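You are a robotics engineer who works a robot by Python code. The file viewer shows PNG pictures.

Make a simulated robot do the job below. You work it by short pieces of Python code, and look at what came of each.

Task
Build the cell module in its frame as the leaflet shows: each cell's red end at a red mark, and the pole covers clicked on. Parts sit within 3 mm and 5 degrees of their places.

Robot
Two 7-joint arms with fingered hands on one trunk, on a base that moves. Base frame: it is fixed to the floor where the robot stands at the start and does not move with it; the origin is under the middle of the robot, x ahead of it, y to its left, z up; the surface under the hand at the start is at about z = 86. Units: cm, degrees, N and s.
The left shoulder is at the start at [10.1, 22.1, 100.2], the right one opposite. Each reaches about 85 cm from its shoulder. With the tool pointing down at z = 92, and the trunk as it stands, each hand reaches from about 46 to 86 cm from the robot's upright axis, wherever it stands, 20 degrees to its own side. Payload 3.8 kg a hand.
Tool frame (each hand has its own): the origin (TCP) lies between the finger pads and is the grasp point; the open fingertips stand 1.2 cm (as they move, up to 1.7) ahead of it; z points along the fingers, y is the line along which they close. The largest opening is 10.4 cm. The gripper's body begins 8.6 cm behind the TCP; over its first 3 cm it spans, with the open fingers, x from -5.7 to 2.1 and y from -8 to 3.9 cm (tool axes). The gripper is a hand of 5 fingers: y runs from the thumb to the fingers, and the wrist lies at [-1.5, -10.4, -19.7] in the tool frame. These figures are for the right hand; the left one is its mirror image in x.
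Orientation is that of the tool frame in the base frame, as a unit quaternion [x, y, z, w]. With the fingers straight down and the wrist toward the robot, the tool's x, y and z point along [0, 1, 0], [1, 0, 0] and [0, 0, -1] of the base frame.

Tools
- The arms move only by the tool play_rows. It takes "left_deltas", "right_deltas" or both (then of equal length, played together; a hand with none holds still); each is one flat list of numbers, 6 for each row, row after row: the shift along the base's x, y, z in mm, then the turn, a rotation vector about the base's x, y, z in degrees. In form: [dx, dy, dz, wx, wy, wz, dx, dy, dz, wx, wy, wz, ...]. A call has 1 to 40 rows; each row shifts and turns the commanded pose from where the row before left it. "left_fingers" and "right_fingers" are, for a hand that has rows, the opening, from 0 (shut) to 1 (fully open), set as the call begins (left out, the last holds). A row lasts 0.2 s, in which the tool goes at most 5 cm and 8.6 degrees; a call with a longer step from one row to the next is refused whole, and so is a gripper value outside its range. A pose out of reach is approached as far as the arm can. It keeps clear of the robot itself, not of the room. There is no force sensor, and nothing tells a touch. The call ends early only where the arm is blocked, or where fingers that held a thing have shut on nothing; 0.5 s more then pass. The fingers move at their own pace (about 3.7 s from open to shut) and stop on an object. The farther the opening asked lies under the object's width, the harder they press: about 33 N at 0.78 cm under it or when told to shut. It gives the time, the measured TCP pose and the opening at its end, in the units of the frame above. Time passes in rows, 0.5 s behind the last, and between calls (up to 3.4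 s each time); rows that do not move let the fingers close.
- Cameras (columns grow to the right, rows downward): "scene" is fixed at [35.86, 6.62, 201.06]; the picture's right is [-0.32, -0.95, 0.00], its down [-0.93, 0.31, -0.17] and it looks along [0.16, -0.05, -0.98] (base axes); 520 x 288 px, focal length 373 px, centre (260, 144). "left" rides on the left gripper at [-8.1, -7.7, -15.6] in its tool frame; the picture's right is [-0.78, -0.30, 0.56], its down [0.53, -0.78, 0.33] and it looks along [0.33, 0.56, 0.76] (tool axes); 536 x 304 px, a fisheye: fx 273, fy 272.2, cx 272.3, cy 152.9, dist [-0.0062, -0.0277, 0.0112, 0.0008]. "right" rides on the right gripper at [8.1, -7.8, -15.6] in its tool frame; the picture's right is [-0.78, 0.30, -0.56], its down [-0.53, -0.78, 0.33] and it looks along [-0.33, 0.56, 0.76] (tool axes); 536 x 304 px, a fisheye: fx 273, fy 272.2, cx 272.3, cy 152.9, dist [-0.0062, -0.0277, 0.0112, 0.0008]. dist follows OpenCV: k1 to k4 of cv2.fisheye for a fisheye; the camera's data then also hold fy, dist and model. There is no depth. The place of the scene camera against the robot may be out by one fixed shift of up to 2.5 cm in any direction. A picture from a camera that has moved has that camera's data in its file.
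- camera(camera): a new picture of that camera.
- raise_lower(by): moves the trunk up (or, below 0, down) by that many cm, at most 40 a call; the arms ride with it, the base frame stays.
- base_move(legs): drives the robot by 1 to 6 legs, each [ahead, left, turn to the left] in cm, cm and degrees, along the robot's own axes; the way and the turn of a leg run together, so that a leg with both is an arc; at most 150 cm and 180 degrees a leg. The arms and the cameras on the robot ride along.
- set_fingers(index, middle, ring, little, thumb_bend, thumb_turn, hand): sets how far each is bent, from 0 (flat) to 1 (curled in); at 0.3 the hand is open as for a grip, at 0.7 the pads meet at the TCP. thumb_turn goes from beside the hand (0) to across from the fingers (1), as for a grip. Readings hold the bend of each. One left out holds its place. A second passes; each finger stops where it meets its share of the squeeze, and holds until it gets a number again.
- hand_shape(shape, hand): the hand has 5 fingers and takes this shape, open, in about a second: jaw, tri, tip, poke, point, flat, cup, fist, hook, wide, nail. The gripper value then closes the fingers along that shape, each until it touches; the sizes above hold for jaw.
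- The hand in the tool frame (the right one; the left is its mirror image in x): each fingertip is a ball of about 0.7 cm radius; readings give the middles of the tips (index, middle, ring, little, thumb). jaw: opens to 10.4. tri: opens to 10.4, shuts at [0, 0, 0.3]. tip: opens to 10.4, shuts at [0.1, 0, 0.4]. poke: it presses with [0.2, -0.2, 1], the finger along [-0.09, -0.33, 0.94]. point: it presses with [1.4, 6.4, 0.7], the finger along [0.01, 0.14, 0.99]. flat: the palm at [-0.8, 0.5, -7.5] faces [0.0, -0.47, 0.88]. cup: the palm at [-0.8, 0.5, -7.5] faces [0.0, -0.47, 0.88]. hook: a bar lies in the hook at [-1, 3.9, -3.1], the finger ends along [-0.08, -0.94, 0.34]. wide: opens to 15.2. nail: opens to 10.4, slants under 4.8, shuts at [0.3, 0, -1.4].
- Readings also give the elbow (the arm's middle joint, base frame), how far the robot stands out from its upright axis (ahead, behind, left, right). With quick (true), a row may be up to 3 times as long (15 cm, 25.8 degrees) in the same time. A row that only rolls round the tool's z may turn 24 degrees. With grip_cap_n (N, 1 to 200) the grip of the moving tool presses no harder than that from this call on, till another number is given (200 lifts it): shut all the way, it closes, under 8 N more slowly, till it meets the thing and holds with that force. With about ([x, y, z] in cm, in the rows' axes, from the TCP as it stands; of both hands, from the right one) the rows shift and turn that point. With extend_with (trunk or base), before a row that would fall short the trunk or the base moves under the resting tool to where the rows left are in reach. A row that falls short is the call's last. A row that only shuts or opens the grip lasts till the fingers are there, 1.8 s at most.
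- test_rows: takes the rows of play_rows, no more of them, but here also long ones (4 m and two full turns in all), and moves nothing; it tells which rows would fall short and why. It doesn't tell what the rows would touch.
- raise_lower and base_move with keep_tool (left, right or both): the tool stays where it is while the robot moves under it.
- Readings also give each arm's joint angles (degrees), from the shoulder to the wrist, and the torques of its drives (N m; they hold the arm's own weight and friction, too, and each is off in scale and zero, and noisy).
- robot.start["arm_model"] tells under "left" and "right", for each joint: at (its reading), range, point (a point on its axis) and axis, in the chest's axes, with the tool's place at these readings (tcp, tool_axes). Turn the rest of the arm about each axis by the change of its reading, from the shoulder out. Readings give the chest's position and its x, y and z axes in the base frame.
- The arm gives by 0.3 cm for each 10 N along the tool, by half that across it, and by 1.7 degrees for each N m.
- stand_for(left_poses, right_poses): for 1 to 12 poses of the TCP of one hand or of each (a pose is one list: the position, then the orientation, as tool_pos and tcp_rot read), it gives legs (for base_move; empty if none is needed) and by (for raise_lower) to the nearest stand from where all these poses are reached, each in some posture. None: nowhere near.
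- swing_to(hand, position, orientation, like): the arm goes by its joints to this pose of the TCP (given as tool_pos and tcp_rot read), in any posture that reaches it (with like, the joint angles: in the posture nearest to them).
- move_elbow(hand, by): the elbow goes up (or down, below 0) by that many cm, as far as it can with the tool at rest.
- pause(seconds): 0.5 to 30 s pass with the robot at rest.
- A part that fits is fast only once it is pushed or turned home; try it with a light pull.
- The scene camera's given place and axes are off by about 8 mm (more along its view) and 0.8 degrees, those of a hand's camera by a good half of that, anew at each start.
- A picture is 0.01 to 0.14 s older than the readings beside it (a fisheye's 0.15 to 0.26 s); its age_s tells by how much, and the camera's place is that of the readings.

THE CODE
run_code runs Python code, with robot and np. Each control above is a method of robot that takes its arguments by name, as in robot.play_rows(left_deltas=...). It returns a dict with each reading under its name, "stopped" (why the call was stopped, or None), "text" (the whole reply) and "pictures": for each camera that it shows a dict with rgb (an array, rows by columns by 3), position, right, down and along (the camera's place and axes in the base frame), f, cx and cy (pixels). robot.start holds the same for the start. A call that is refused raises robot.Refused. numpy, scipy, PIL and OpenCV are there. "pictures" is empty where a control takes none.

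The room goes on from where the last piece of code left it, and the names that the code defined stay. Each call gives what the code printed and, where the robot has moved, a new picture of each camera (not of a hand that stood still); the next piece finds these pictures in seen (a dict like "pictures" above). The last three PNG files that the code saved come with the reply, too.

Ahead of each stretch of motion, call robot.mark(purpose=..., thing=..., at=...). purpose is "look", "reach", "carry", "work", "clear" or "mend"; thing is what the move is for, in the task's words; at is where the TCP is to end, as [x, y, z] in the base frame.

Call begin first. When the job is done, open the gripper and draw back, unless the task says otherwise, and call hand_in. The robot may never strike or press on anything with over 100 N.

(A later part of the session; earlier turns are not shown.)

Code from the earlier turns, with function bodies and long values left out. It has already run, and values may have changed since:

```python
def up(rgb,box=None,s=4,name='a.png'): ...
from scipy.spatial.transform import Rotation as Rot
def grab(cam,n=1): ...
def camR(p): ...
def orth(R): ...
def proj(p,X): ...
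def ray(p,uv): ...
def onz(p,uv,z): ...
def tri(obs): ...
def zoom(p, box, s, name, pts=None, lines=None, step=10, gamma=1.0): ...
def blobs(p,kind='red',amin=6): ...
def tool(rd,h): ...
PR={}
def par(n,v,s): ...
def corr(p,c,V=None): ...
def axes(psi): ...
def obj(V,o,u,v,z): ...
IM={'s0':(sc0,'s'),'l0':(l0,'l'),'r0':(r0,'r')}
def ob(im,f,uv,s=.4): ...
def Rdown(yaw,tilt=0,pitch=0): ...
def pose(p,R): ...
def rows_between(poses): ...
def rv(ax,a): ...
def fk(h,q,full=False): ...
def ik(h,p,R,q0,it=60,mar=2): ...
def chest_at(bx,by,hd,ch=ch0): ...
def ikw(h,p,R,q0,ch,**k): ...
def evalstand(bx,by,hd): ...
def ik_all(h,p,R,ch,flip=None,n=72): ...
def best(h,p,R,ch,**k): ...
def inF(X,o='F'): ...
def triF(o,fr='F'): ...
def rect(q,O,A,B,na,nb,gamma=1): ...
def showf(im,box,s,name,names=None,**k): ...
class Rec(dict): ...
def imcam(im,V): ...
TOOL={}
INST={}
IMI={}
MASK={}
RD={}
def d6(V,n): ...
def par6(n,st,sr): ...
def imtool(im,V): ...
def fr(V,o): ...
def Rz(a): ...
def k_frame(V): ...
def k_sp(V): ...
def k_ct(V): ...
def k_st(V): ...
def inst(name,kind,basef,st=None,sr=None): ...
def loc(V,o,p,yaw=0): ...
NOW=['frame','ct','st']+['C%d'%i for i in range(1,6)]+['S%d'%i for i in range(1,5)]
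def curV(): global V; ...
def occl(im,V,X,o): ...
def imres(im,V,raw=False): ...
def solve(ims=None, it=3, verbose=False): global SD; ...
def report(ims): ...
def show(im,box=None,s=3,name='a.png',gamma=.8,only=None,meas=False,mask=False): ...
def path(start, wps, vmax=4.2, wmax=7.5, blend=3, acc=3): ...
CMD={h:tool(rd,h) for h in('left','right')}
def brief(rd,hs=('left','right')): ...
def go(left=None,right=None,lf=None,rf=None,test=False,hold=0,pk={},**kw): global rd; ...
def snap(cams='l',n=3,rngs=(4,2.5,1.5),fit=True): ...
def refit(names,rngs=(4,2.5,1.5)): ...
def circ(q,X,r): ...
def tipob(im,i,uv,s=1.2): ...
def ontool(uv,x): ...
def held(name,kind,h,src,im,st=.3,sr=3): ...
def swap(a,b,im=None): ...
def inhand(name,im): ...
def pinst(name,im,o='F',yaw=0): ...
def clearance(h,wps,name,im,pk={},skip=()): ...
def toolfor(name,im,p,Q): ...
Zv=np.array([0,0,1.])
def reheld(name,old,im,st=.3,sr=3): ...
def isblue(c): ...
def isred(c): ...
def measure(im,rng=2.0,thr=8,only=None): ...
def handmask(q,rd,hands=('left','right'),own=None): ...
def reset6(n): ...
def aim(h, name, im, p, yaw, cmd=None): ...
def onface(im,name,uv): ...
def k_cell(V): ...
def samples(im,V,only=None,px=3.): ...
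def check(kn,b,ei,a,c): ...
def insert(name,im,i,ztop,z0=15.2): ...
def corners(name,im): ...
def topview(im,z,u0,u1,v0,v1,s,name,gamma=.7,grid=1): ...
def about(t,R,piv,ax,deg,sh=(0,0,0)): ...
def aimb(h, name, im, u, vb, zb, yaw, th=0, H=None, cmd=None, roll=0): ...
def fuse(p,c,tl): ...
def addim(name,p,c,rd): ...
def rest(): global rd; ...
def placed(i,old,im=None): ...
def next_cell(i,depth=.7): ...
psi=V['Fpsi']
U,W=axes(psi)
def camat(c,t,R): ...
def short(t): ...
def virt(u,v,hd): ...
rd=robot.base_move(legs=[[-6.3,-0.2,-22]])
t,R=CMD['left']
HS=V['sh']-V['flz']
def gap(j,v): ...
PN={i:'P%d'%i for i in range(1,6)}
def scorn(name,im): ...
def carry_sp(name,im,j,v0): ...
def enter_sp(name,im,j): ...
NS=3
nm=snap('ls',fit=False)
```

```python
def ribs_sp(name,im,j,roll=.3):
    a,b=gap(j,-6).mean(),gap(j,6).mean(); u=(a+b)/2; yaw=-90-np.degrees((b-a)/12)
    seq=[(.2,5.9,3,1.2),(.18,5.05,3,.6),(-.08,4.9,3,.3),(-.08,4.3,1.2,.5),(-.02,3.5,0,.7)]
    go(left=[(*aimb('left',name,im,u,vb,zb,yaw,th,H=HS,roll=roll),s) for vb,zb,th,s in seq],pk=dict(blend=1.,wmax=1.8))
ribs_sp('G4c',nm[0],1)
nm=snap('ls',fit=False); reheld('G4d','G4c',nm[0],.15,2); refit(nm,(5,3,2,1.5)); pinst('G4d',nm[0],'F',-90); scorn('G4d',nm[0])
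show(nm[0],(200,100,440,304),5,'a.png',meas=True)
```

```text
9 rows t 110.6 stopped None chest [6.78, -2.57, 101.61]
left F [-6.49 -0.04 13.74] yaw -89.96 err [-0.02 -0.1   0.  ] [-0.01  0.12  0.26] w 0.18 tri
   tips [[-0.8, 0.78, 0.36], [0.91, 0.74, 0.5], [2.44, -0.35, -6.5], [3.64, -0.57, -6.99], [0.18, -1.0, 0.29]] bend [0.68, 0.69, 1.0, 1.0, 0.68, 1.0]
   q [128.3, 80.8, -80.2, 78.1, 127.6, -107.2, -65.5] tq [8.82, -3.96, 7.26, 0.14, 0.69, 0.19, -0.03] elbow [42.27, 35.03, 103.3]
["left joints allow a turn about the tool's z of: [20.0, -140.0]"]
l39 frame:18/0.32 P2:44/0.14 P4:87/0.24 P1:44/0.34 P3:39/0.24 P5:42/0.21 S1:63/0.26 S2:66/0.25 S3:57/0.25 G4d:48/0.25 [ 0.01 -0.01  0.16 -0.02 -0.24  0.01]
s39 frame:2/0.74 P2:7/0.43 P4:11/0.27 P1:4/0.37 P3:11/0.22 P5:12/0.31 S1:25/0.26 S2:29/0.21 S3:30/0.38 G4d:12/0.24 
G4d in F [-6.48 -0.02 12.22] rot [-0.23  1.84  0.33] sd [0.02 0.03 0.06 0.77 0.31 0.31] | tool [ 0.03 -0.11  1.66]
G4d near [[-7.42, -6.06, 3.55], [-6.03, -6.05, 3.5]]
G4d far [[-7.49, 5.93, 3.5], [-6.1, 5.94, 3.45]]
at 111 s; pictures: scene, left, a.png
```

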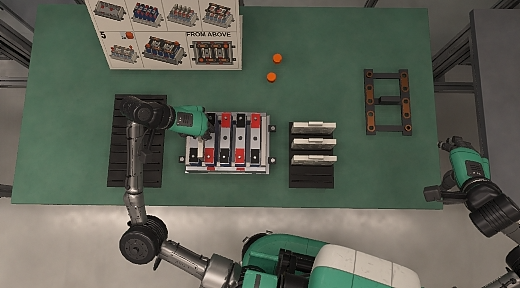

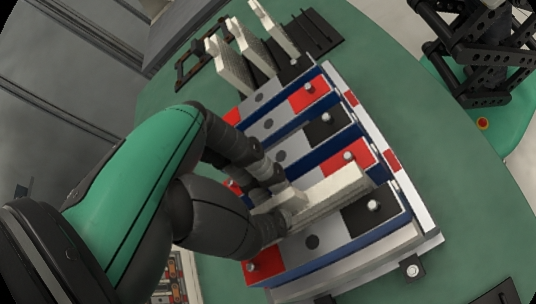

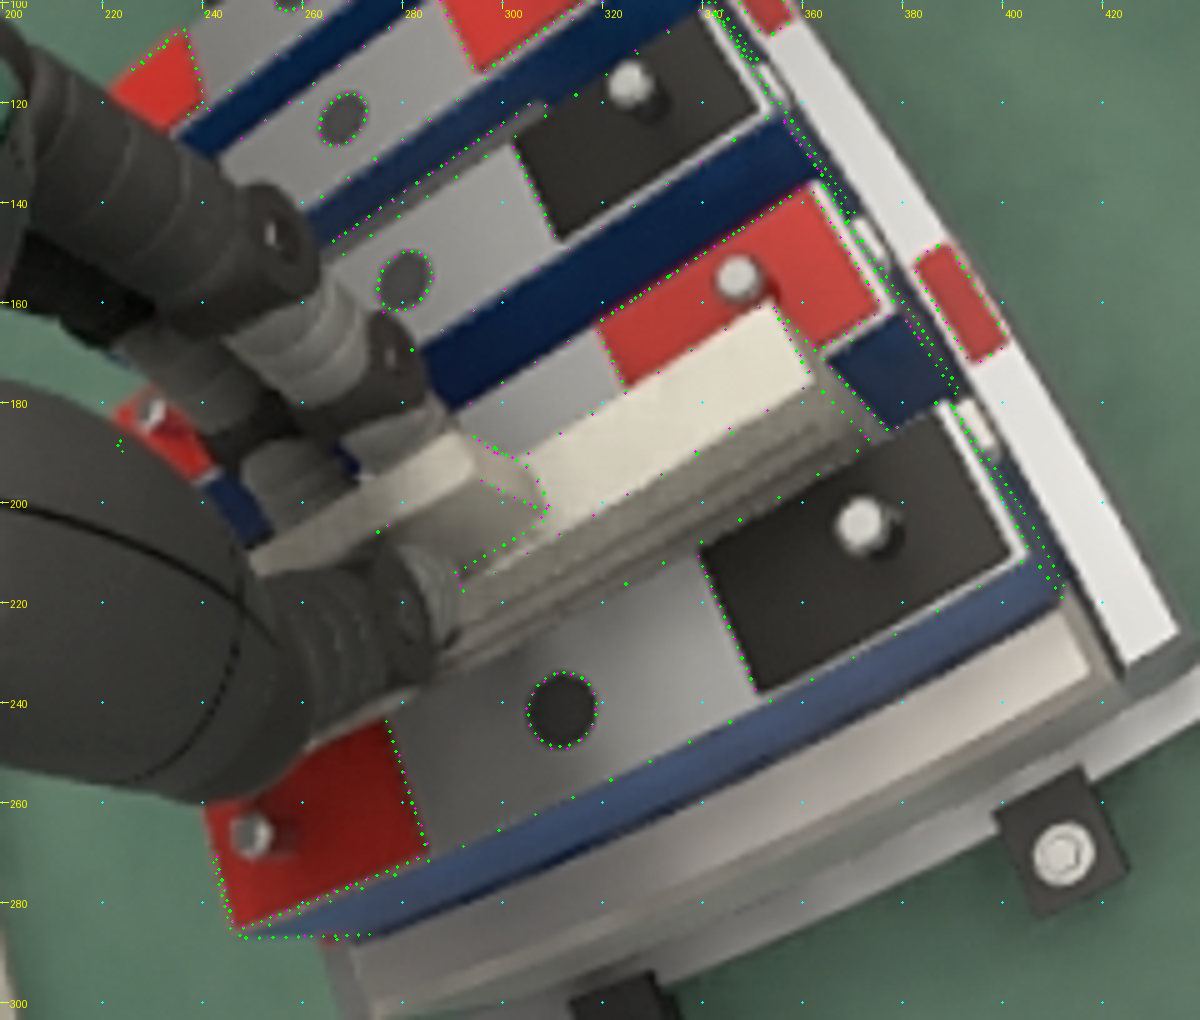

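```python
def seat_sp(name,im,j):
    t,R=CMD['left']; dz=inF(INST[name][1](V,im)[0])[2]-V['sh']+.02
    go(left=[(t-(dz-.6)*Zv,R,1.3),(t-dz*Zv,R,.5)],pk=dict(blend=1.))
def release_sp(name,j):
    global nm
    nm=snap('l',fit=False); reheld(name+'z',name,nm[0],.15,1.); refit(nm,(4,2,1.5)); pinst(name+'z',nm[0],'F',-90)
    e=inF(INST[name+'z'][1](V,nm[0])[0]); assert e[2]<V['sh']+.35 and abs(e[1])<.3
    robot.mark(purpose="clear",thing="spacer",at=[float(x) for x in CMD['left'][0]+3*Zv])
    go(left=[],lf=.17)
    inst('Q%d'%j,k_sp,lambda V,im:loc(V,'F',[(j-2.5)*V['pitch'],0,V['sh']],-90),[.12,.1,.15],[.6,.3,.6]); swap(name+'z','Q%d'%j)
def pick_sp(i):
    global nm
    t,R=CMD['left']; g=obj(V,'S',0.05,(2.5-i)*V['sp']+.08,V['sh']+1.6); h=obj(V,'F',0,0,14.6)[2]
    robot.mark(purpose="reach",thing="spacer",at=[float(x) for x in g])
    go(left=[(t+2*Zv,R,1.5),(np.r_[t[:2],h],R,2.),(np.r_[g[:2],h],Rdown(psi)),(g+2*Zv,Rdown(psi),1.6),(g,Rdown(psi),1.)],pk=dict(blend=1.5))
    nm=snap('lrs'); e=inF(imtool(nm[0],V)[0],'S')-[0,(2.5-i)*V['sp'],V['sh']]; print('at tab',e.round(2))
    assert abs(e[0])<.35 and abs(e[1])<.3 and abs(e[2]-1.6)<.25
    go(left=[],lf=0)
    assert .05<rd['left_width']<.8
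    nm=snap('lr',fit=False); held('G%d'%i,k_sp,'left','S%d'%i,nm[0],.15,1.5); refit(nm); pinst('G%d'%i,nm[0],'S')
def carry_sp(name,im,j):
    global nm
    p0,R0=CMD['left']; u=gap(j,0).mean(); hv=aimb('left',name,im,u+.2,.2,10.7,-90,4,H=HS,roll=-1.3)
    wps=[(p0+2*Zv,R0,1.2),(p0+9*Zv,R0,3),(p0+12.3*Zv-4*U,Rdown(psi-10),3),(hv[0]+2.1*Zv,hv[1],3.2),(*hv,1.)]
    clearance('left',wps,name,im,pk=dict(wmax=7,blend=2))
    robot.mark(purpose="carry",thing="spacer",at=[float(x) for x in obj(V,'F',u,0,10.8)])
    go(left=wps,pk=dict(wmax=7,blend=2),hold=1)
    nm=snap('ls',fit=False); reheld(name+'b',name,nm[0],.15,2); refit(nm,(5,3,2,1.5)); pinst(name+'b',nm[0],'F',-90); scorn(name+'b',nm[0]); print('gap',gap(j,-6).round(2),gap(j,6).round(2))
    show(nm[0],(200,60,440,304),5,'a.png',meas=True)
seat_sp('G4d',nm[0],1); release_sp('G4d',1); pick_sp(3); carry_sp('G3',nm[0],2); pinst('Q1',nm[0],'F',-90)
```

```text
5 rows t 111.7 stopped None chest [6.77, -2.57, 101.62]
left F [-6.35 -0.   10.85] yaw -89.96 err [ 0.12 -0.06  0.16] [0.1  0.14 0.26] w 0.18 tri
   tips [[-0.8, 0.78, 0.36], [0.91, 0.74, 0.5], [2.44, -0.35, -6.5], [3.64, -0.57, -6.99], [0.18, -1.0, 0.29]] bend [0.68, 0.69, 1.0, 1.0, 0.68, 1.0]
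   q [125.0, 83.4, -81.1, 81.2, 127.7, -103.5, -67.7] tq [7.73, -2.5, 6.51, 0.66, 0.42, 0.24, -0.15] elbow [41.58, 35.95, 102.69]
["left joints allow a turn about the tool's z of: [20.0, -140.0]"]
l40 frame:19/0.18 P2:65/0.17 P4:79/0.27 P1:48/0.25 P3:35/0.23 P5:41/0.31 S1:65/0.21 S2:64/0.27 S3:37/0.11 G4dz:46/0.52 [0.02 0.05 0.27 0.09 0.09 0.01]
G4dz in F [-6.45 -0.01  9.5 ] rot [-0.66  2.64  0.23] sd [0.02 0.04 0.08 0.66 0.42 0.34] | tool [ 0.02 -0.13  1.67]
1 rows t 113.2 stopped None chest [6.7, -2.52, 101.59]
left F [-6.23 -0.09 10.91] yaw -89.96 err [ 0.24 -0.14  0.22] [0.31 0.29 0.27] w 2.01 tri
   tips [[-0.95, 1.61, 0.36], [0.9, 1.6, 0.41], [2.45, -0.68, -5.78], [3.63, -0.8, -6.33], [-0.08, -1.85, 0.27]] bend [0.63, 0.63, 0.96, 0.97, 0.61, 1.0]
   q [124.9, 83.3, -81.0, 81.2, 127.6, -103.5, -67.7] tq [7.63, -2.89, 5.96, 0.2, 0.11, -0.06, -0.12] elbow [41.39, 35.79, 102.76]
["left joints allow a turn about the tool's z of: [20.0, -140.0]"]
19 rows t 117.7 stopped None chest [6.93, -2.46, 101.48]
left F [25.52 -5.47 10.75] yaw 0.02 err [-0.03 -0.16 -0.03] [0.04 0.25 0.06] w 1.91 tri
   tips [[-0.95, 1.61, 0.36], [0.9, 1.6, 0.41], [2.5, -0.68, -5.43], [3.62, -0.85, -6.16], [0.04, -1.6, 0.32]] bend [0.63, 0.63, 0.95, 0.96, 0.62, 1.0]
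   q [139.7, 48.9, -89.3, 126.6, 83.4, -96.1, 86.5] tq [10.94, -1.2, 6.65, -3.18, -0.77, -0.11, -0.03] elbow [47.68, 22.32, 111.6]
["left joints allow a turn about the tool's z of: [230.0, -120.0]"]
l41 P4:2/0.08 P5:13/0.32 S1:86/0.32 S2:66/0.20 S3:75/0.31 [ 0.07 -0.08 -0.04 -0.06 -0.03  0.04]
r41 frame:1/0.20 S1:72/0.14 S2:40/0.20 S3:41/0.17 [ 0.    0.03  0.    0.03  0.01 -0.02]
s41 frame:2/0.69 P2:15/0.38 P4:11/0.27 P1:14/0.30 P3:14/0.25 P5:13/0.28 S1:26/0.23 S2:13/0.18 S3:8/0.35 Q1:20/0.35 
at tab [0.08 0.02 1.52]
1 rows t 119.2 stopped None chest [6.93, -2.46, 101.48]
left F [25.52 -5.47 10.75] yaw -0.05 err [-0.03 -0.16 -0.03] [ 0.13  0.19 -0.03] w 0.36 tri
   tips [[-0.84, 0.74, 0.39], [0.88, 0.72, 0.42], [2.48, -0.74, -6.03], [3.61, -0.7, -6.57], [0.01, -1.04, 0.31]] bend [0.69, 0.7, 0.98, 0.99, 0.67, 1.0]
   q [139.7, 48.9, -89.3, 126.6, 83.4, -96.1, 86.5] tq [10.37, -0.53, 6.58, -3.01, -0.79, -0.03, -0.07] elbow [47.68, 22.32, 111.6]
["left joints allow a turn about the tool's z of: [230.0, -120.0]"]
l42 P4:5/0.04 P5:15/0.18 S1:92/0.31 S2:69/0.22 G3:56/0.20 [ 0.03 -0.06 -0.01  0.02 -0.03  0.08]
r42 frame:1/0.13 S1:72/0.15 S2:42/0.19 G3:34/0.11 [ 0.02  0.03 -0.02  0.02  0.03 -0.01]
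G3 in S [-0.04 -2.51  9.09] rot [ 0.52 -0.3   0.65] sd [0.02 0.03 0.07 0.4  0.25 0.24] | tool [ 0.12 -0.08  1.62]
clear st:-0.6 st:-0.8 st:0.1 st:1.9 S2:3.3 S2:3.3 S2:3.5 S2:4.0 S2:4.5 P5:3.8 P5:3.4 P5:3.4 P5:3.4 P5:2.7 P5:2.2 P5:2.2 P4:2.1 P4:2.1 P3:2.0 P3:1.7 P3:1.1 P3:0.7 P3:0.7
23 rows t 124.1 stopped None chest [6.8, -2.47, 101.61]
left F [-1.9  -0.7  21.09] yaw -90.06 err [ 0.04 -0.07  0.02] [-0.05  0.32  0.53] w 0.42 tri
   tips [[-0.84, 0.74, 0.39], [0.88, 0.72, 0.42], [2.54, -0.5, -6.49], [3.69, -0.62, -6.96], [-0.06, -0.97, 0.22]] bend [0.7, 0.7, 1.0, 1.0, 0.67, 1.0]
   q [130.5, 73.7, -69.9, 79.2, 125.4, -110.3, -54.5] tq [9.23, -3.58, 6.55, 0.45, 0.5, 0.46, -0.01] elbow [43.67, 32.55, 105.28]
["left joints allow a turn about the tool's z of: [10.0, -120.0]"]
l43 frame:13/0.27 P2:48/0.17 P4:50/0.18 P1:33/0.29 P3:3/0.47 P5:40/0.22 S1:67/0.24 S2:66/0.22 G3b:86/0.21 Q1:70/0.21 [-0.1  -0.04 -0.05  0.05  0.04 -0.07]
s43 frame:2/0.50 P2:8/0.43 P4:11/0.25 P1:5/0.31 P3:4/0.22 P5:12/0.31 S1:25/0.24 S2:33/0.30 G3b:21/0.28 Q1:12/0.50 
G3b in F [-1.99 -0.52 19.56] rot [3.7  1.15 1.45] sd [0.02 0.02 0.06 0.22 0.15 0.15] | tool [ 0.12 -0.14  1.54]
G3b near [[-2.72, -5.96, 10.48], [-1.33, -5.93, 10.45]]
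G3b far [[-3.01, 6.0, 11.26], [-1.62, 6.04, 11.23]]
gap [-2.9 -1.4] [-2.95 -1.3 ]
Q1 in F [-6.58  0.04  9.19] rot [0.06 0.66 0.01] sd [0.03 0.01 0.07 0.31 0.26 0.17] | tool [-0.08 -4.81 11.89]
at 124 s; pictures: scene, left, a.png
```

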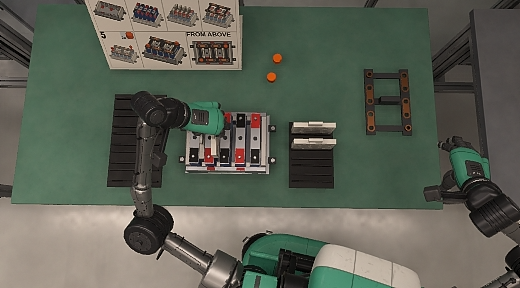

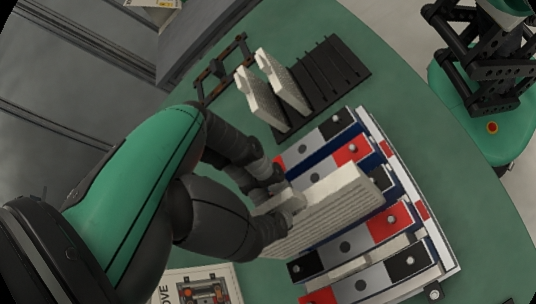

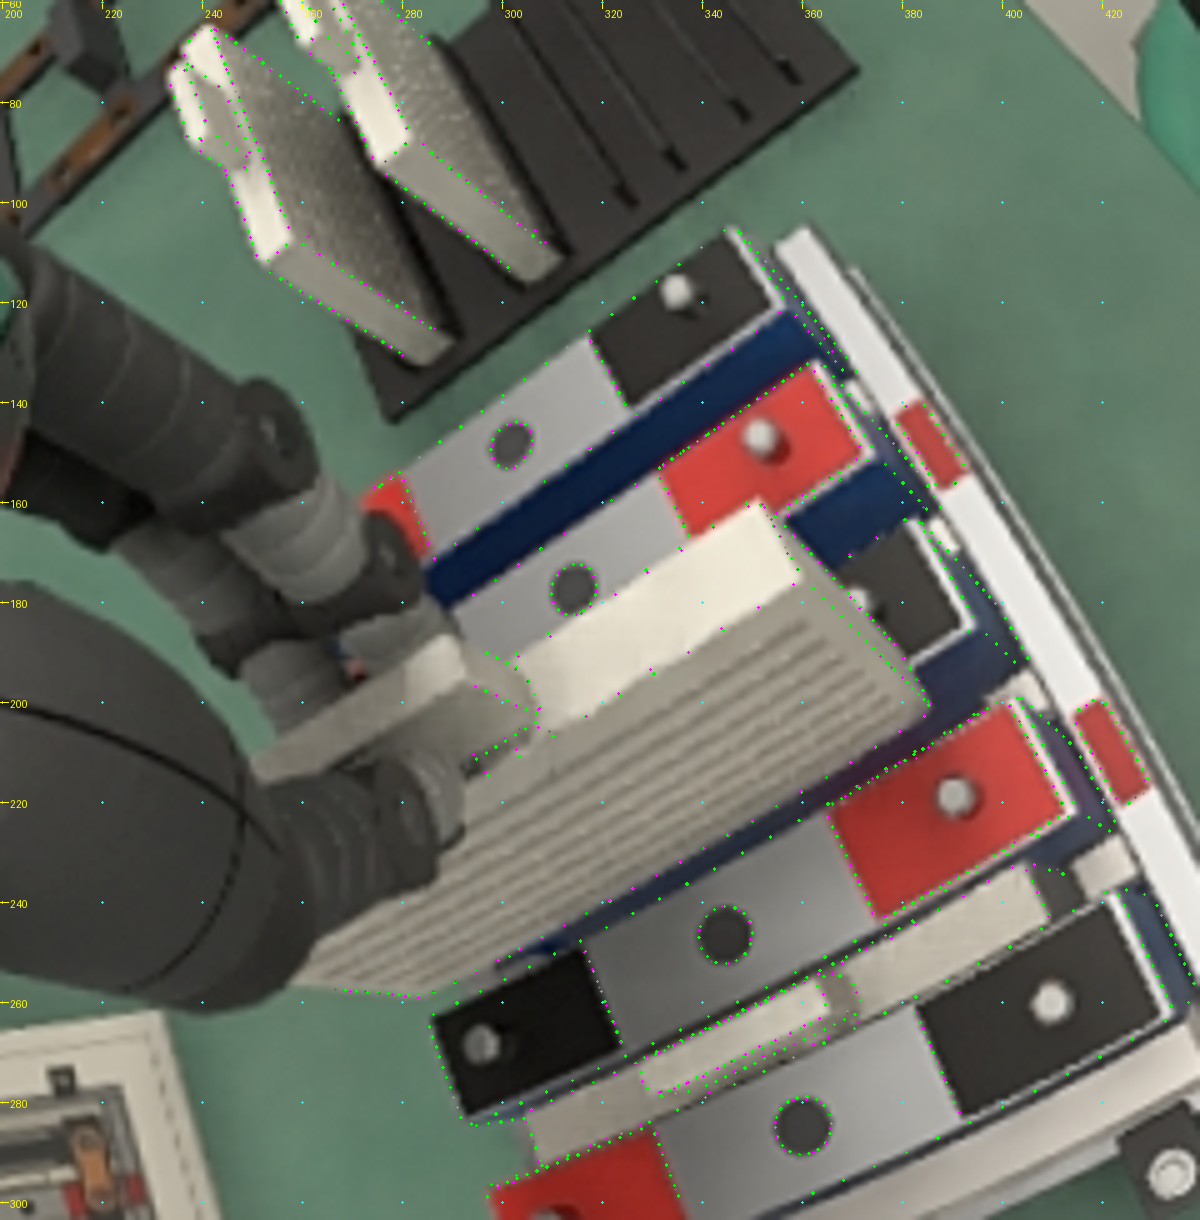

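```python
for im in TOOL: PR['_'+im+'tz'][2]=.15
def addim(name,p,c,rd):
    h=dict(l='left',r='right').get(c)
    if h: p,TOOL[name]=fuse(p,c,tool(rd,h)); par6('_'+name,[.08,.08,.15],.11)
    IM[name]=(p,c); IMI[name]=list(NOW); RD[name]=rd
    MASK[name]=handmask(imcam(name,curV()),rd,own=h)
def slip(a,b,im):
    p,Q=inhand(a,im); p2,Q2=inhand(b,im); d=np.degrees(Rot.from_matrix(Q.T@Q2).as_rotvec()); print('slip',(p2-p).round(2),d.round(2)); return np.linalg.norm(p2-p),d
def insert_sp(name,j):
    global nm
    im0=nm[0]; c0=CMD['left']
    enter_sp(name+'b',im0,j)
    nm=snap('ls',fit=False); reheld(name+'c',name+'b',nm[0],.15,2); refit(nm,(5,3,2,1.5)); pinst(name+'c',nm[0],'F',-90); scorn(name+'c',nm[0])
    show(nm[0],(200,60,440,304),4,'b.png',meas=True)
    s,d=slip(name+'b',name+'c',nm[0]); assert s<.15 and abs(d[1])<.8 and len(imres(nm[0],V,True)[name+'c'])>45
    a,b=gap(j,-6).mean(),gap(j,6).mean(); u=(a+b)/2; yaw=-90-np.degrees((b-a)/12)
    seq=[(.2,5.9,3,1.2),(.18,5.05,3,.6),(-.08,4.9,3,.3),(-.08,4.3,1.2,.5),(-.02,3.5,0,.8),(0,1.1,0,1.2),(0,V['flz']-.05,0,.5)]
    go(left=[(*aimb('left',name+'b',im0,u,vb,zb,yaw,th,H=HS,cmd=c0),s) for vb,zb,th,s in seq],pk=dict(blend=1.,wmax=1.8))
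solve(nm,it=1)
insert_sp('G3',2); release_sp('G3c',2); pick_sp(2); carry_sp('G2',nm[0],3); pinst('Q2',nm[0],'F',-90)
```

```text
7 rows t 126.0 stopped None chest [6.78, -2.47, 101.61]
left F [-2.01 -0.52 19.04] yaw -92.09 err [ 0.12 -0.09  0.12] [-0.05  0.05  0.09] w 0.52 tri
   tips [[-0.93, 0.62, 0.38], [0.88, 0.72, 0.42], [2.52, -0.41, -6.58], [3.69, -0.62, -6.96], [-0.02, -1.11, 0.19]] bend [0.7, 0.7, 1.0, 1.0, 0.67, 1.0]
   q [127.1, 76.0, -70.1, 81.0, 127.1, -108.1, -58.0] tq [9.33, -2.94, 6.48, -0.13, 0.5, 0.51, -0.04] elbow [43.23, 33.6, 104.45]
["left joints allow a turn about the tool's z of: [20.0, -130.0]"]
l44 frame:17/0.23 P2:54/0.19 P4:65/0.23 P1:31/0.21 P3:7/0.24 P5:36/0.23 S1:67/0.24 S2:69/0.19 G3c:68/0.37 Q1:67/0.25 [-0.02  0.   -0.06  0.07  0.02  0.04]
s44 frame:3/0.56 P2:7/0.43 P4:11/0.26 P1:5/0.32 P3:5/0.29 P5:12/0.31 S1:25/0.24 S2:33/0.30 G3c:20/0.24 Q1:12/0.71 
G3c in F [-2.08 -0.4  17.42] rot [ 2.22  0.11 -1.73] sd [0.02 0.02 0.06 0.23 0.17 0.2 ] | tool [ 0.09 -0.14  1.51]
G3c near [[-2.97, -6.03, 8.47], [-1.58, -6.07, 8.47]]
G3c far [[-2.61, 5.95, 8.94], [-1.22, 5.91, 8.93]]
slip [-0.03 -0.01 -0.04] [-0.26 -1.37 -1.33]
Traceback (most recent call last):
  File "code56", line 21, in <module>
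    insert_sp('G3',2); release_sp('G3c',2); pick_sp(2); carry_sp('G2',nm[0],3); pinst('Q2',nm[0],'F',-90)
    ~~~~~~~~~^^^^^^^^
  File "code56", line 16, in insert_sp
    s,d=slip(name+'b',name+'c',nm[0]); assert s<.15 and abs(d[1])<.8 and len(imres(nm[0],V,True)[name+'c'])>45
                                              ^^^^^^^^^^^^^^^^^^^^^^^^^^^^^^^^^^^^^^^^^^^^^^^^^^^^^^^^^^^^^^^^
AssertionError
at 126 s; pictures: scene, left, b.png
```

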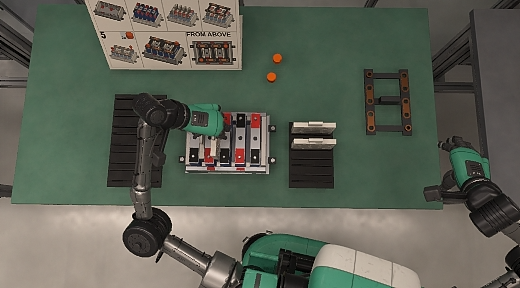

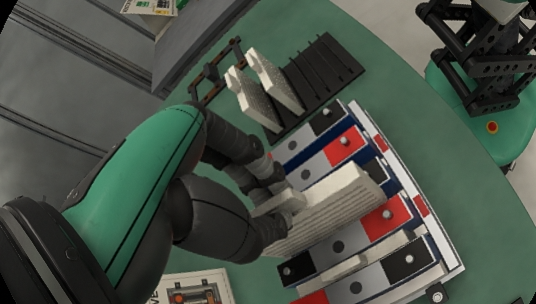

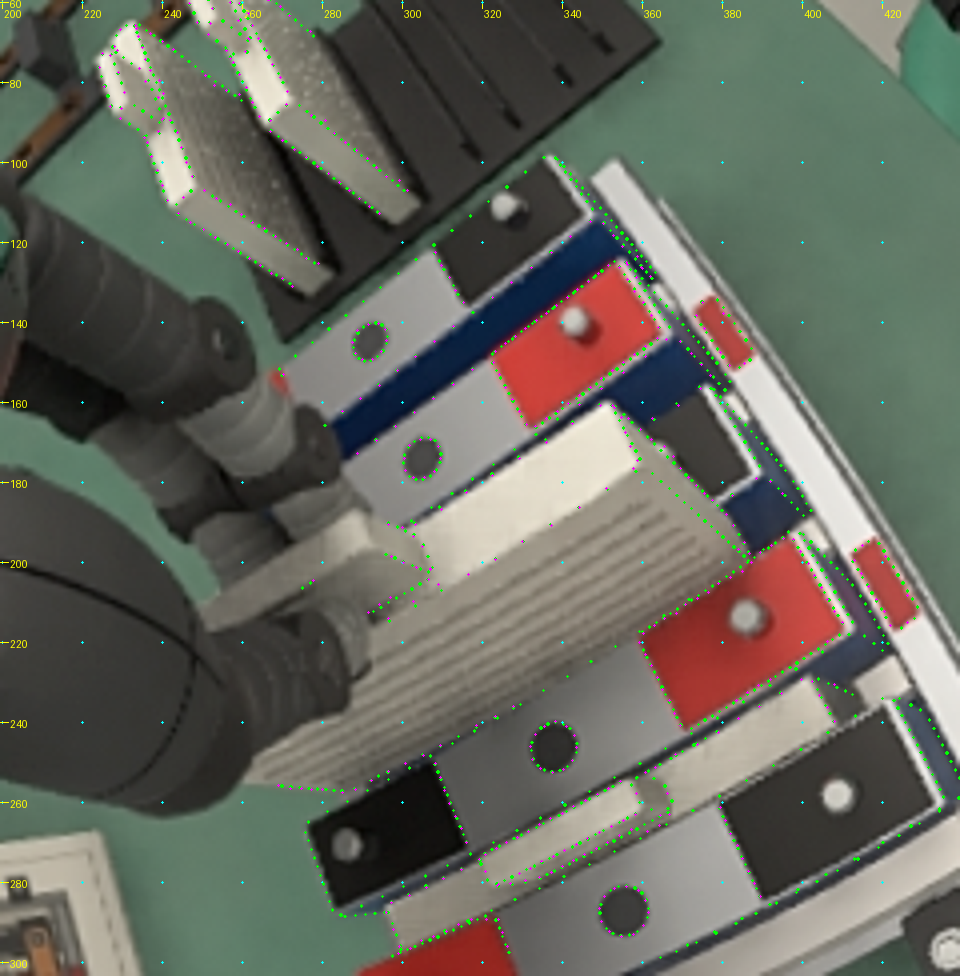

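```python
def ribs_sp(name,im,j,roll=.2,dyaw=0):
    a,b=gap(j,-6).mean(),gap(j,6).mean(); u=(a+b)/2; yaw=-90-np.degrees((b-a)/12)+dyaw
    seq=[(.1,8,2.6,.7),(.2,5.9,3,1.2),(.18,5.05,3,.6),(-.08,4.9,3,.3),(-.08,4.3,1.2,.5),(-.02,3.5,0,.7)]
    go(left=[(*aimb('left',name,im,u,vb,zb,yaw,th,H=HS,roll=roll),s) for vb,zb,th,s in seq],pk=dict(blend=1.,wmax=1.8))
ribs_sp('G3c',nm[0],2,dyaw=-.3)
nm=snap('ls',fit=False); reheld('G3d','G3c',nm[0],.15,2); refit(nm,(5,3,2,1.5)); pinst('G3d',nm[0],'F',-90); scorn('G3d',nm[0]); s,d=slip('G3c','G3d',nm[0])
show(nm[0],(200,100,440,304),4,'b.png',meas=True)
e=inF(INST['G3d'][1](V,nm[0])[0]); assert s<.2 and abs(d[1])<2 and e[2]<12.6
seat_sp('G3d',nm[0],2); release_sp('G3d',2); pick_sp(2); carry_sp('G2',nm[0],3); pinst('Q2',nm[0],'F',-90)
```

```text
9 rows t 128.1 stopped None chest [6.8, -2.47, 101.61]
left F [-2.   -0.04 13.7 ] yaw -90.65 err [ 0.15 -0.04 -0.02] [ 0.28 -0.03  0.16] w 0.52 tri
   tips [[-0.93, 0.62, 0.38], [0.88, 0.72, 0.42], [2.52, -0.41, -6.58], [3.69, -0.62, -6.96], [-0.02, -1.11, 0.19]] bend [0.7, 0.7, 1.0, 1.0, 0.67, 1.0]
   q [120.7, 80.2, -71.8, 85.7, 127.2, -102.3, -60.3] tq [9.14, -1.54, 7.06, 0.45, 0.59, 0.47, -0.08] elbow [42.28, 35.02, 102.9]
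["left joints allow a turn about the tool's z of: [30.0, -130.0]"]
l45 frame:19/0.13 P2:73/0.20 P4:75/0.18 P1:28/0.21 P3:15/0.23 P5:35/0.15 S1:78/0.22 S2:75/0.20 G3d:46/0.22 Q1:81/0.25 [-0.05 -0.05  0.1   0.02  0.04 -0.  ]
s45 frame:2/0.76 P2:7/0.45 P4:11/0.25 P1:4/0.33 P3:3/0.29 P5:12/0.31 S1:25/0.26 S2:32/0.27 G3d:11/0.35 Q1:11/0.66 
G3d in F [-2.11  0.04 12.29] rot [-0.1   1.45 -0.49] sd [0.02 0.03 0.07 0.76 0.32 0.34] | tool [ 0.09 -0.17  1.54]
G3d near [[-3.08, -5.97, 3.59], [-1.68, -5.98, 3.56]]
G3d far [[-2.97, 6.02, 3.57], [-1.58, 6.01, 3.53]]
slip [-0.   -0.03  0.04] [-1.34 -0.3  -0.05]
5 rows t 129.3 stopped None chest [6.77, -2.47, 101.62]
left F [-2.12 -0.11 10.84] yaw -90.54 err [ 0.04 -0.1   0.24] [ 0.39 -0.01  0.27] w 0.53 tri
   tips [[-0.85, 0.85, 0.39], [0.91, 0.7, 0.44], [2.52, -0.41, -6.58], [3.69, -0.62, -6.96], [0.0, -0.96, 0.2]] bend [0.7, 0.7, 1.0, 1.0, 0.67, 1.0]
   q [117.2, 83.1, -72.8, 88.8, 127.3, -98.5, -62.9] tq [7.77, -0.89, 6.47, 0.16, 0.37, 0.09, -0.09] elbow [41.56, 35.79, 102.01]
["left joints allow a turn about the tool's z of: [30.0, -140.0]"]
l46 frame:25/0.07 P2:79/0.23 P4:72/0.19 P1:27/0.22 P3:17/0.15 P5:36/0.15 S1:75/0.24 S2:72/0.23 G3dz:40/0.42 Q1:94/0.37 [-0.01 -0.02  0.14  0.08  0.05 -0.01]
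G3dz in F [-2.18  0.04  9.48] rot [-0.15  1.62 -0.3 ] sd [0.02 0.04 0.08 0.6  0.47 0.38] | tool [ 0.1  -0.16  1.55]
1 rows t 130.8 stopped None chest [6.74, -2.59, 101.64]
left F [-1.91 -0.07 10.93] yaw -90.64 err [ 0.24 -0.06  0.32] [0.03 0.05 0.16] w 1.87 tri
   tips [[-0.91, 1.6, 0.41], [0.89, 1.6, 0.41], [2.44, -0.8, -5.77], [3.63, -0.73, -6.21], [0.01, -1.83, 0.34]] bend [0.63, 0.63, 0.97, 0.97, 0.62, 1.0]
   q [117.2, 82.8, -72.8, 88.7, 127.3, -98.7, -62.6] tq [6.65, -1.04, 5.24, -0.58, -0.3, -0.33, -0.08] elbow [41.79, 35.74, 102.27]
["left joints allow a turn about the tool's z of: [30.0, -140.0]"]
20 rows t 135.2 stopped None chest [6.85, -2.62, 101.4]
left F [25.77 -0.59 10.87] yaw 0.22 err [ 0.23 -0.06  0.08] [-0.12  0.23  0.22] w 1.7 tri
   tips [[-0.91, 1.6, 0.41], [0.89, 1.6, 0.41], [2.42, -0.71, -5.48], [3.63, -0.73, -6.21], [-0.05, -1.74, 0.23]] bend [0.63, 0.63, 0.95, 0.96, 0.63, 1.0]
   q [133.9, 47.4, -87.4, 118.2, 78.3, -95.0, 79.6] tq [11.64, -0.42, 6.96, -2.82, -0.88, 0.11, -0.06] elbow [48.45, 20.7, 109.84]
["left joints allow a turn about the tool's z of: [190.0, -130.0]"]
l47 P5:11/0.17 S1:64/0.18 S2:67/0.29 [-0.03  0.03  0.02 -0.03  0.   -0.05]
r47 S1:22/0.09 S2:6/0.21 [-0.    0.02  0.    0.04  0.01 -0.  ]
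s47 frame:1/0.55 P2:15/0.47 P4:11/0.26 P1:14/0.30 P3:14/0.38 P5:13/0.27 S1:11/0.23 S2:10/0.29 Q2:26/0.37 Q1:21/0.40 
at tab [0.21 0.   1.66]
1 rows t 136.7 stopped None chest [6.86, -2.62, 101.4]
left F [25.77 -0.58 10.85] yaw 0.21 err [ 0.22 -0.06  0.06] [-0.12  0.23  0.22] w 0.29 tri
   tips [[-0.8, 0.83, 0.35], [0.89, 0.85, 0.47], [2.57, -0.74, -6.04], [3.67, -0.8, -6.7], [-0.08, -0.86, 0.23]] bend [0.68, 0.69, 0.99, 1.0, 0.69, 1.0]
   q [133.9, 47.4, -87.4, 118.2, 78.2, -95.0, 79.6] tq [11.99, -0.9, 7.27, -2.73, -0.82, 0.12, -0.09] elbow [48.45, 20.7, 109.84]
["left joints allow a turn about the tool's z of: [190.0, -130.0]"]
l48 P5:11/0.12 S1:63/0.28 G2:46/0.23 [-0.02  0.02 -0.08 -0.01 -0.03 -0.02]
r48 S1:22/0.16 G2:5/0.24 [-0.    0.01 -0.01  0.02  0.    0.  ]
G2 in S [-0.01  2.41  9.16] rot [-0.78 -0.33 -0.8 ] sd [0.02 0.03 0.08 0.53 0.3  0.33] | tool [ 0.22 -0.01  1.57]
clear st:-0.7 st:-0.7 st:0.2 st:2.0 S1:3.3 S1:3.3 S1:3.6 S1:4.2 S1:4.9 P5:4.2 P5:3.6 P5:3.1 P5:2.6 P5:2.5 P5:2.6 P5:2.5 P5:2.2 P4:2.3 P4:2.1 P4:1.8 P4:1.2 P4:0.8 P4:0.7
23 rows t 141.5 stopped None chest [6.97, -2.43, 101.27]
left F [ 2.27 -0.71 21.04] yaw -88.96 err [ 0.1  -0.11  0.01] [-0.04  0.17  0.3 ] w 0.23 tri
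   tips [[-0.8, 0.83, 0.35], [0.89, 0.85, 0.47], [2.45, -0.47, -6.44], [3.7, -0.59, -7.12], [0.09, -1.02, 0.29]] bend [0.68, 0.69, 1.0, 1.0, 0.69, 1.0]
   q [128.4, 72.5, -68.1, 84.2, 126.6, -105.0, -48.6] tq [9.74, -3.07, 6.33, 0.02, 0.5, 0.59, -0.03] elbow [44.2, 32.07, 104.83]
["left joints allow a turn about the tool's z of: [20.0, -120.0]"]
l49 frame:10/0.25 P2:43/0.27 P4:20/0.16 P3:43/0.22 P5:23/0.20 S1:71/0.25 G2b:84/0.27 Q2:80/0.24 Q1:40/0.44 [ 0.03 -0.06  0.16  0.13 -0.04  0.04]
s49 frame:2/0.76 P2:10/0.40 P4:8/0.44 P1:6/0.31 P3:5/0.11 P5:14/0.21 S1:24/0.21 G2b:19/0.26 Q2:12/0.35 Q1:16/0.72 
G2b in F [ 2.32 -0.25 19.64] rot [ 4.3   0.18 -0.93] sd [0.02 0.02 0.06 0.17 0.15 0.15] | tool [ 0.27 -0.05  1.53]
G2b near [[1.5, -5.57, 10.49], [2.89, -5.59, 10.49]]
G2b far [[1.7, 6.4, 11.39], [3.09, 6.37, 11.39]]
gap [1.34 2.91] [1.44 2.98]
Q2 in F [-2.24 -0.    9.24] rot [ 0.15  0.26 -0.79] sd [0.03 0.01 0.07 0.29 0.26 0.16] | tool [-0.15 -4.95 11.77]
at 142 s; pictures: scene, left, b.png, a.png
```

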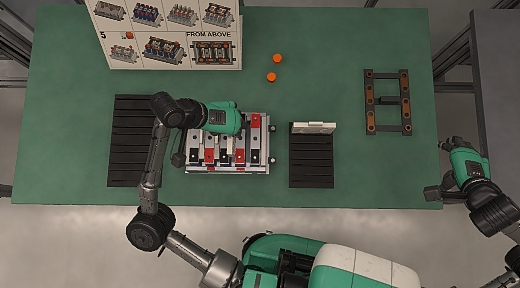

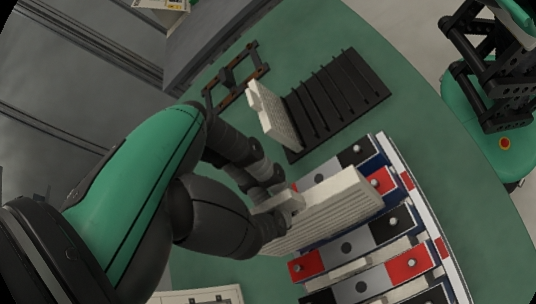

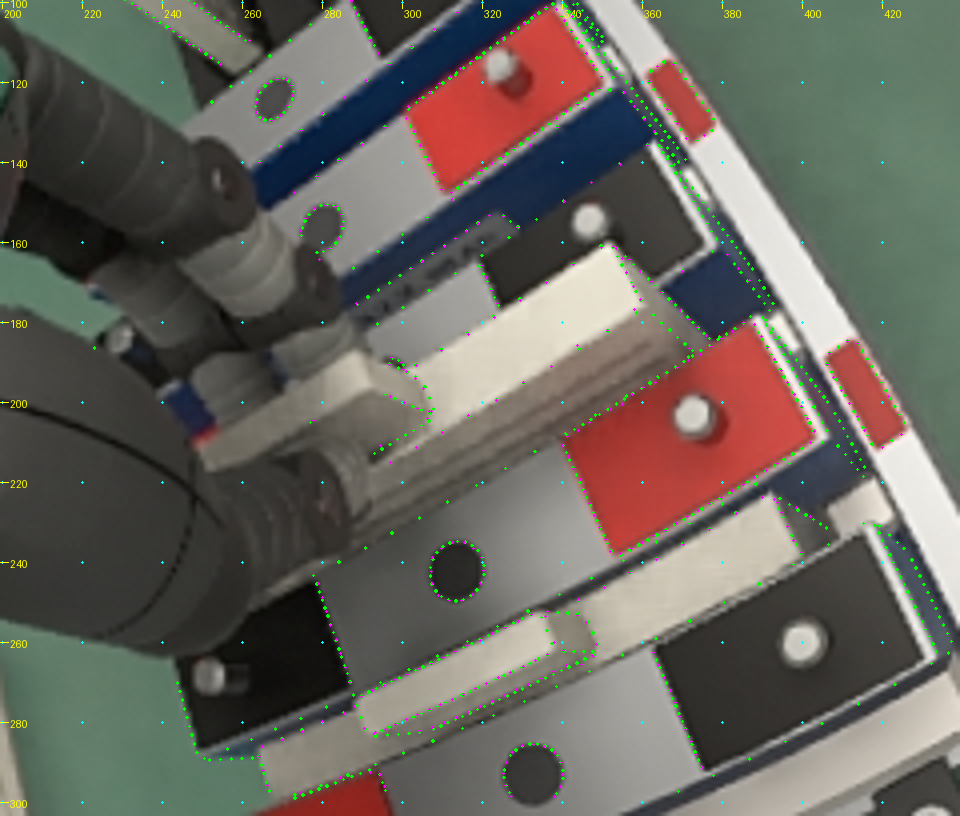

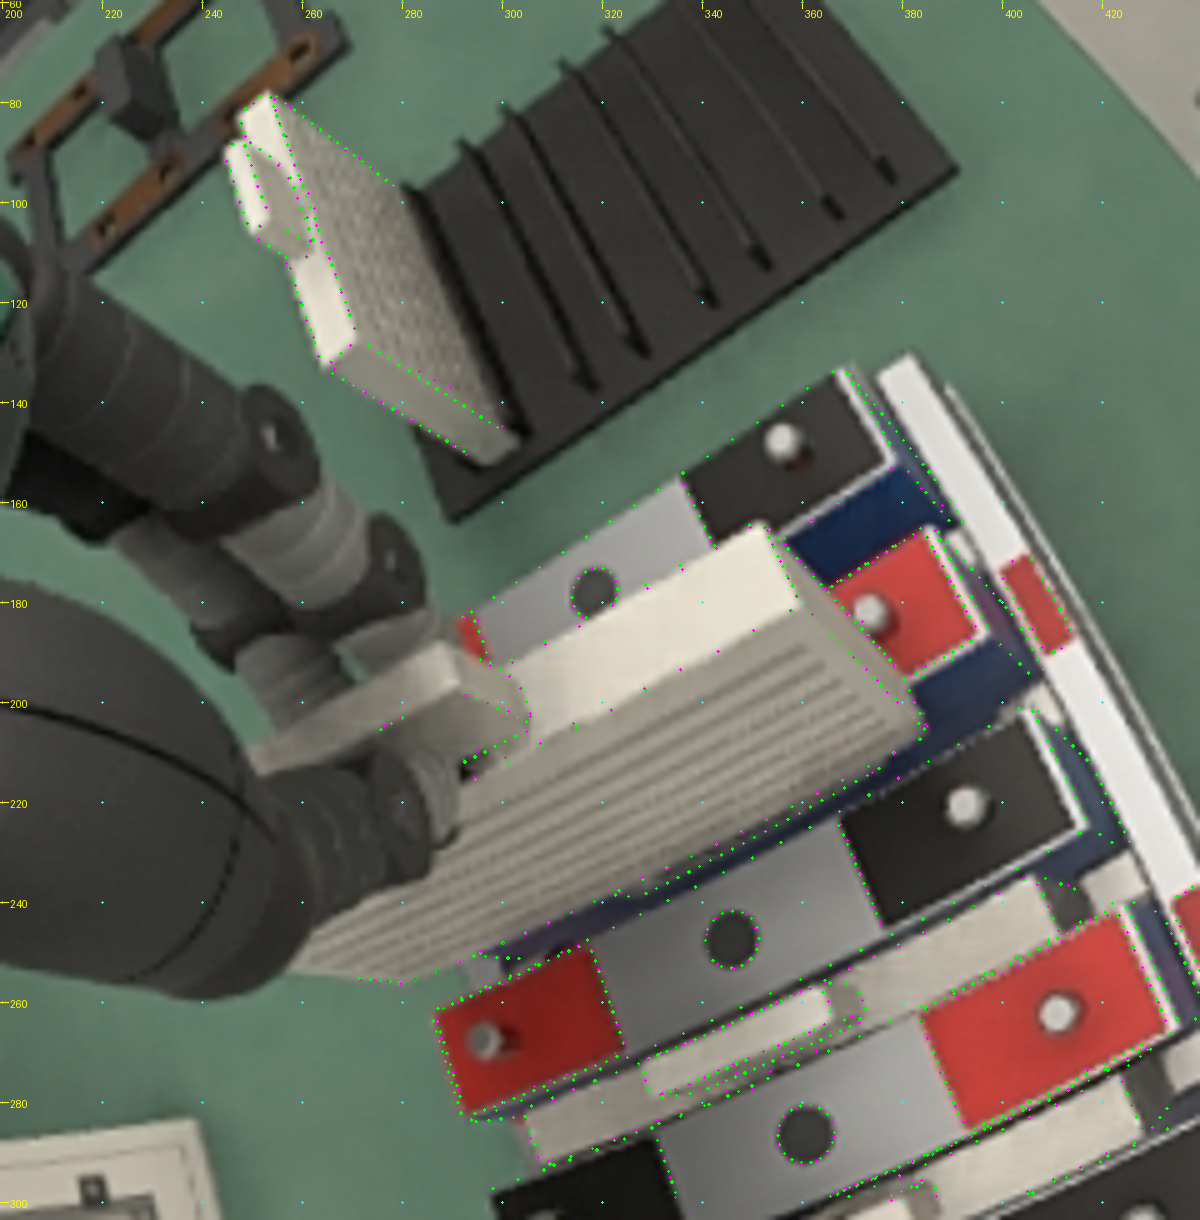

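```python
def seat_sp(name,im,j):
    t,R=CMD['left']; dz=inF(t)[2]-10.82
    go(left=[(t-(dz-.6)*Zv,R,1.3),(t-dz*Zv,R,.5)],pk=dict(blend=1.))
def insert_sp(name,j):
    global nm
    enter_sp(name+'b',nm[0],j)
    nm=snap('ls',fit=False); reheld(name+'c',name+'b',nm[0],.15,2); refit(nm,(5,3,2,1.5)); pinst(name+'c',nm[0],'F',-90); scorn(name+'c',nm[0])
    show(nm[0],(200,60,440,304),4,'b.png',meas=True)
    s,d=slip(name+'b',name+'c',nm[0]); assert s<.15 and abs(d[1])<1.5 and len(imres(nm[0],V,True)[name+'c'])>45
    ribs_sp(name+'c',nm[0],j)
    nm=snap('ls',fit=False); reheld(name+'d',name+'c',nm[0],.15,2); refit(nm,(5,3,2,1.5)); pinst(name+'d',nm[0],'F',-90); s,d=slip(name+'c',name+'d',nm[0])
    show(nm[0],(200,60,440,304),4,'b.png',meas=True)
    e=inF(INST[name+'d'][1](V,nm[0])[0]); assert s<.2 and abs(d[1])<2 and e[2]<12.6 and len(imres(nm[0],V,True)[name+'d'])>30
    seat_sp(name+'d',nm[0],j)
def release_sp(name,j):
    global nm
    nm=snap('l',fit=False); reheld(name+'z',name,nm[0],.15,1.); refit(nm,(4,2,1.5)); pinst(name+'z',nm[0],'F',-90)
    e=inF(INST[name+'z'][1](V,nm[0])[0]); assert e[2]<V['sh']+.55 and abs(e[1])<.3
    robot.mark(purpose="clear",thing="spacer",at=[float(x) for x in CMD['left'][0]+3*Zv])
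    go(left=[],lf=.16)
    inst('Q%d'%j,k_sp,lambda V,im:loc(V,'F',[(j-2.5)*V['pitch'],0,V['sh']],-90),[.12,.1,.15],[.6,.3,.6]); swap(name+'z','Q%d'%j)
insert_sp('G2',3); release_sp('G2d',3); pick_sp(1); carry_sp('G1',nm[0],4); pinst('Q3',nm[0],'F',-90)
```

```text
7 rows t 143.2 stopped None chest [6.96, -2.42, 101.28]
left F [ 2.13 -0.57 18.78] yaw -88.40 err [ 0.1   0.09 -0.02] [ 0.14 -0.13  0.32] w 0.1 tri
   tips [[-0.75, 0.82, 0.47], [0.89, 0.85, 0.47], [2.45, -0.47, -6.44], [3.7, -0.59, -7.12], [0.02, -0.95, 0.27]] bend [0.68, 0.69, 1.0, 1.0, 0.7, 1.0]
   q [125.4, 75.4, -68.4, 87.2, 127.1, -102.2, -49.6] tq [9.67, -2.43, 6.72, -0.14, 0.55, 0.57, -0.09] elbow [43.7, 33.21, 104.35]
["left joints allow a turn about the tool's z of: [30.0, -120.0]"]
l50 frame:14/0.08 P2:41/0.17 P4:20/0.21 P3:45/0.22 P5:30/0.18 S1:74/0.19 G2c:62/0.37 Q2:75/0.27 Q1:32/0.80 [ 0.   -0.09  0.11  0.11 -0.01  0.01]
s50 frame:2/0.77 P2:9/0.56 P4:5/0.43 P1:6/0.31 P3:4/0.22 P5:14/0.21 S1:24/0.22 G2c:17/0.32 Q2:11/0.31 Q1:15/0.70 
G2c in F [ 2.18 -0.27 17.35] rot [ 2.92  0.22 -0.64] sd [0.02 0.02 0.06 0.31 0.19 0.21] | tool [ 0.25 -0.03  1.57]
G2c near [[1.39, -5.81, 8.33], [2.78, -5.82, 8.32]]
G2c far [[1.53, 6.18, 8.94], [2.92, 6.16, 8.93]]
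slip [-0.03  0.02  0.04] [-0.51 -0.75 -0.25]
9 rows t 145.4 stopped None chest [6.96, -2.42, 101.28]
left F [ 2.09 -0.42 13.71] yaw -88.42 err [ 0.05 -0.09  0.01] [ 0.07  0.25 -0.06] w 0.1 tri
   tips [[-0.75, 0.82, 0.47], [0.89, 0.85, 0.47], [2.45, -0.47, -6.44], [3.7, -0.59, -7.12], [0.02, -0.95, 0.27]] bend [0.68, 0.69, 1.0, 1.0, 0.7, 1.0]
   q [119.3, 78.6, -70.1, 90.8, 127.4, -98.1, -52.3] tq [9.88, -1.87, 7.15, -0.75, 0.5, 0.28, 0.02] elbow [42.83, 34.09, 102.36]
["left joints allow a turn about the tool's z of: [30.0, -130.0]"]
l51 frame:25/0.19 P2:55/0.23 P4:41/0.16 P3:35/0.27 P5:40/0.35 S1:77/0.36 G2d:47/0.29 Q2:87/0.36 Q1:24/0.54 [ 0.05 -0.08  0.11 -0.24 -0.08  0.13]
s51 frame:2/0.77 P2:10/0.43 P4:4/0.63 P1:4/0.20 P3:2/0.21 P5:14/0.21 S1:24/0.22 G2d:9/0.15 Q2:9/0.28 Q1:15/0.47 
G2d in F [ 2.17 -0.1  12.22] rot [-0.34  0.31 -0.35] sd [0.02 0.04 0.07 0.82 0.35 0.32] | tool [ 0.21 -0.03  1.58]
slip [-0.04 -0.    0.01] [-0.02 -0.46  0.25]
4 rows t 146.5 stopped None chest [6.94, -2.43, 101.28]
left F [ 2.19 -0.39 10.97] yaw -88.31 err [ 0.14 -0.06  0.15] [0.09 0.14 0.05] w 0.1 tri
   tips [[-0.89, 0.83, 0.4], [0.9, 0.72, 0.47], [2.45, -0.47, -6.44], [3.7, -0.59, -7.12], [0.02, -0.95, 0.27]] bend [0.68, 0.69, 1.0, 1.0, 0.7, 1.0]
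   q [115.9, 81.2, -71.0, 93.8, 127.2, -94.5, -54.6] tq [8.24, -1.3, 6.66, -0.32, 0.44, 0.2, -0.08] elbow [42.36, 35.17, 102.05]
["left joints allow a turn about the tool's z of: [40.0, -130.0]"]
l52 frame:28/0.07 P2:66/0.30 P4:64/0.10 P3:40/0.33 P5:38/0.24 S1:80/0.22 G2dz:40/0.30 Q2:95/0.26 Q1:19/0.19 [ 0.12  0.03 -0.03  0.2   0.09  0.01]
G2dz in F [ 2.14 -0.01  9.37] rot [ 0.22  0.59 -0.35] sd [0.02 0.04 0.08 0.7  0.48 0.36] | tool [ 0.25 -0.04  1.6 ]
1 rows t 148.0 stopped None chest [6.94, -2.43, 101.28]
left F [ 2.2  -0.4  10.94] yaw -88.31 err [ 0.16 -0.07  0.12] [0.05 0.36 0.05] w 1.96 tri
   tips [[-0.76, 1.58, 0.37], [0.96, 1.56, 0.35], [2.42, -0.59, -5.86], [3.69, -0.77, -6.28], [0.07, -1.79, 0.34]] bend [0.63, 0.64, 0.97, 0.97, 0.61, 1.0]
   q [115.9, 81.2, -71.1, 93.8, 127.2, -94.6, -54.5] tq [8.79, -0.78, 6.83, -0.6, 0.43, 0.2, -0.05] elbow [42.36, 35.17, 102.05]
["left joints allow a turn about the tool's z of: [40.0, -130.0]"]
19 rows t 152.3 stopped None chest [6.8, -2.53, 101.78]
left F [25.69  4.22 10.86] yaw 0.22 err [ 0.14 -0.06  0.08] [0.07 0.09 0.22] w 1.55 tri
   tips [[-0.76, 1.58, 0.37], [0.96, 1.56, 0.35], [2.53, -0.72, -5.49], [3.57, -0.81, -6.24], [-0.01, -1.6, 0.41]] bend [0.63, 0.64, 0.95, 0.97, 0.65, 1.0]
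   q [127.9, 45.1, -84.8, 109.0, 73.3, -93.4, 72.8] tq [12.9, 0.02, 7.35, -1.38, -0.85, 0.24, -0.04] elbow [49.18, 19.31, 108.39]
["left joints allow a turn about the tool's z of: [150.0, -110.0]"]
l53 P5:11/0.25 S1:65/0.28 [ 0.01  0.06  0.06  0.02  0.01 -0.01]
r53 S1:29/0.12 [-0.01  0.01  0.03  0.02  0.    0.03]
s53 frame:1/0.57 P2:13/0.36 P4:9/0.25 P1:14/0.32 P3:13/0.22 P5:11/0.33 S1:10/0.21 Q3:22/0.93 Q2:26/0.43 Q1:20/0.35 
at tab [0.2  0.03 1.71]
1 rows t 153.8 stopped None chest [6.8, -2.52, 101.78]
left F [25.69  4.2  10.83] yaw 0.22 err [ 0.15 -0.08  0.05] [0.07 0.09 0.22] w 0.03 tri
   tips [[-0.79, 0.94, 0.42], [0.82, 0.88, 0.41], [2.54, -0.77, -6.08], [3.55, -0.65, -6.71], [0.0, -0.87, 0.45]] bend [0.68, 0.68, 0.99, 1.0, 0.7, 1.0]
   q [127.9, 45.1, -84.8, 109.1, 73.3, -93.4, 72.8] tq [13.28, -0.2, 7.83, -2.3, -0.85, 0.16, 0.0] elbow [49.18, 19.31, 108.39]
["left joints allow a turn about the tool's z of: [150.0, -110.0]"]
Traceback (most recent call last):
  File "code58", line 23, in <module>
    insert_sp('G2',3); release_sp('G2d',3); pick_sp(1); carry_sp('G1',nm[0],4); pinst('Q3',nm[0],'F',-90)
                                            ~~~~~~~^^^
  File "code55", line 20, in pick_sp
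    assert .05<rd['left_width']<.8
           ^^^^^^^^^^^^^^^^^^^^^^^
AssertionError
at 154 s; pictures: scene, left, b.png
```

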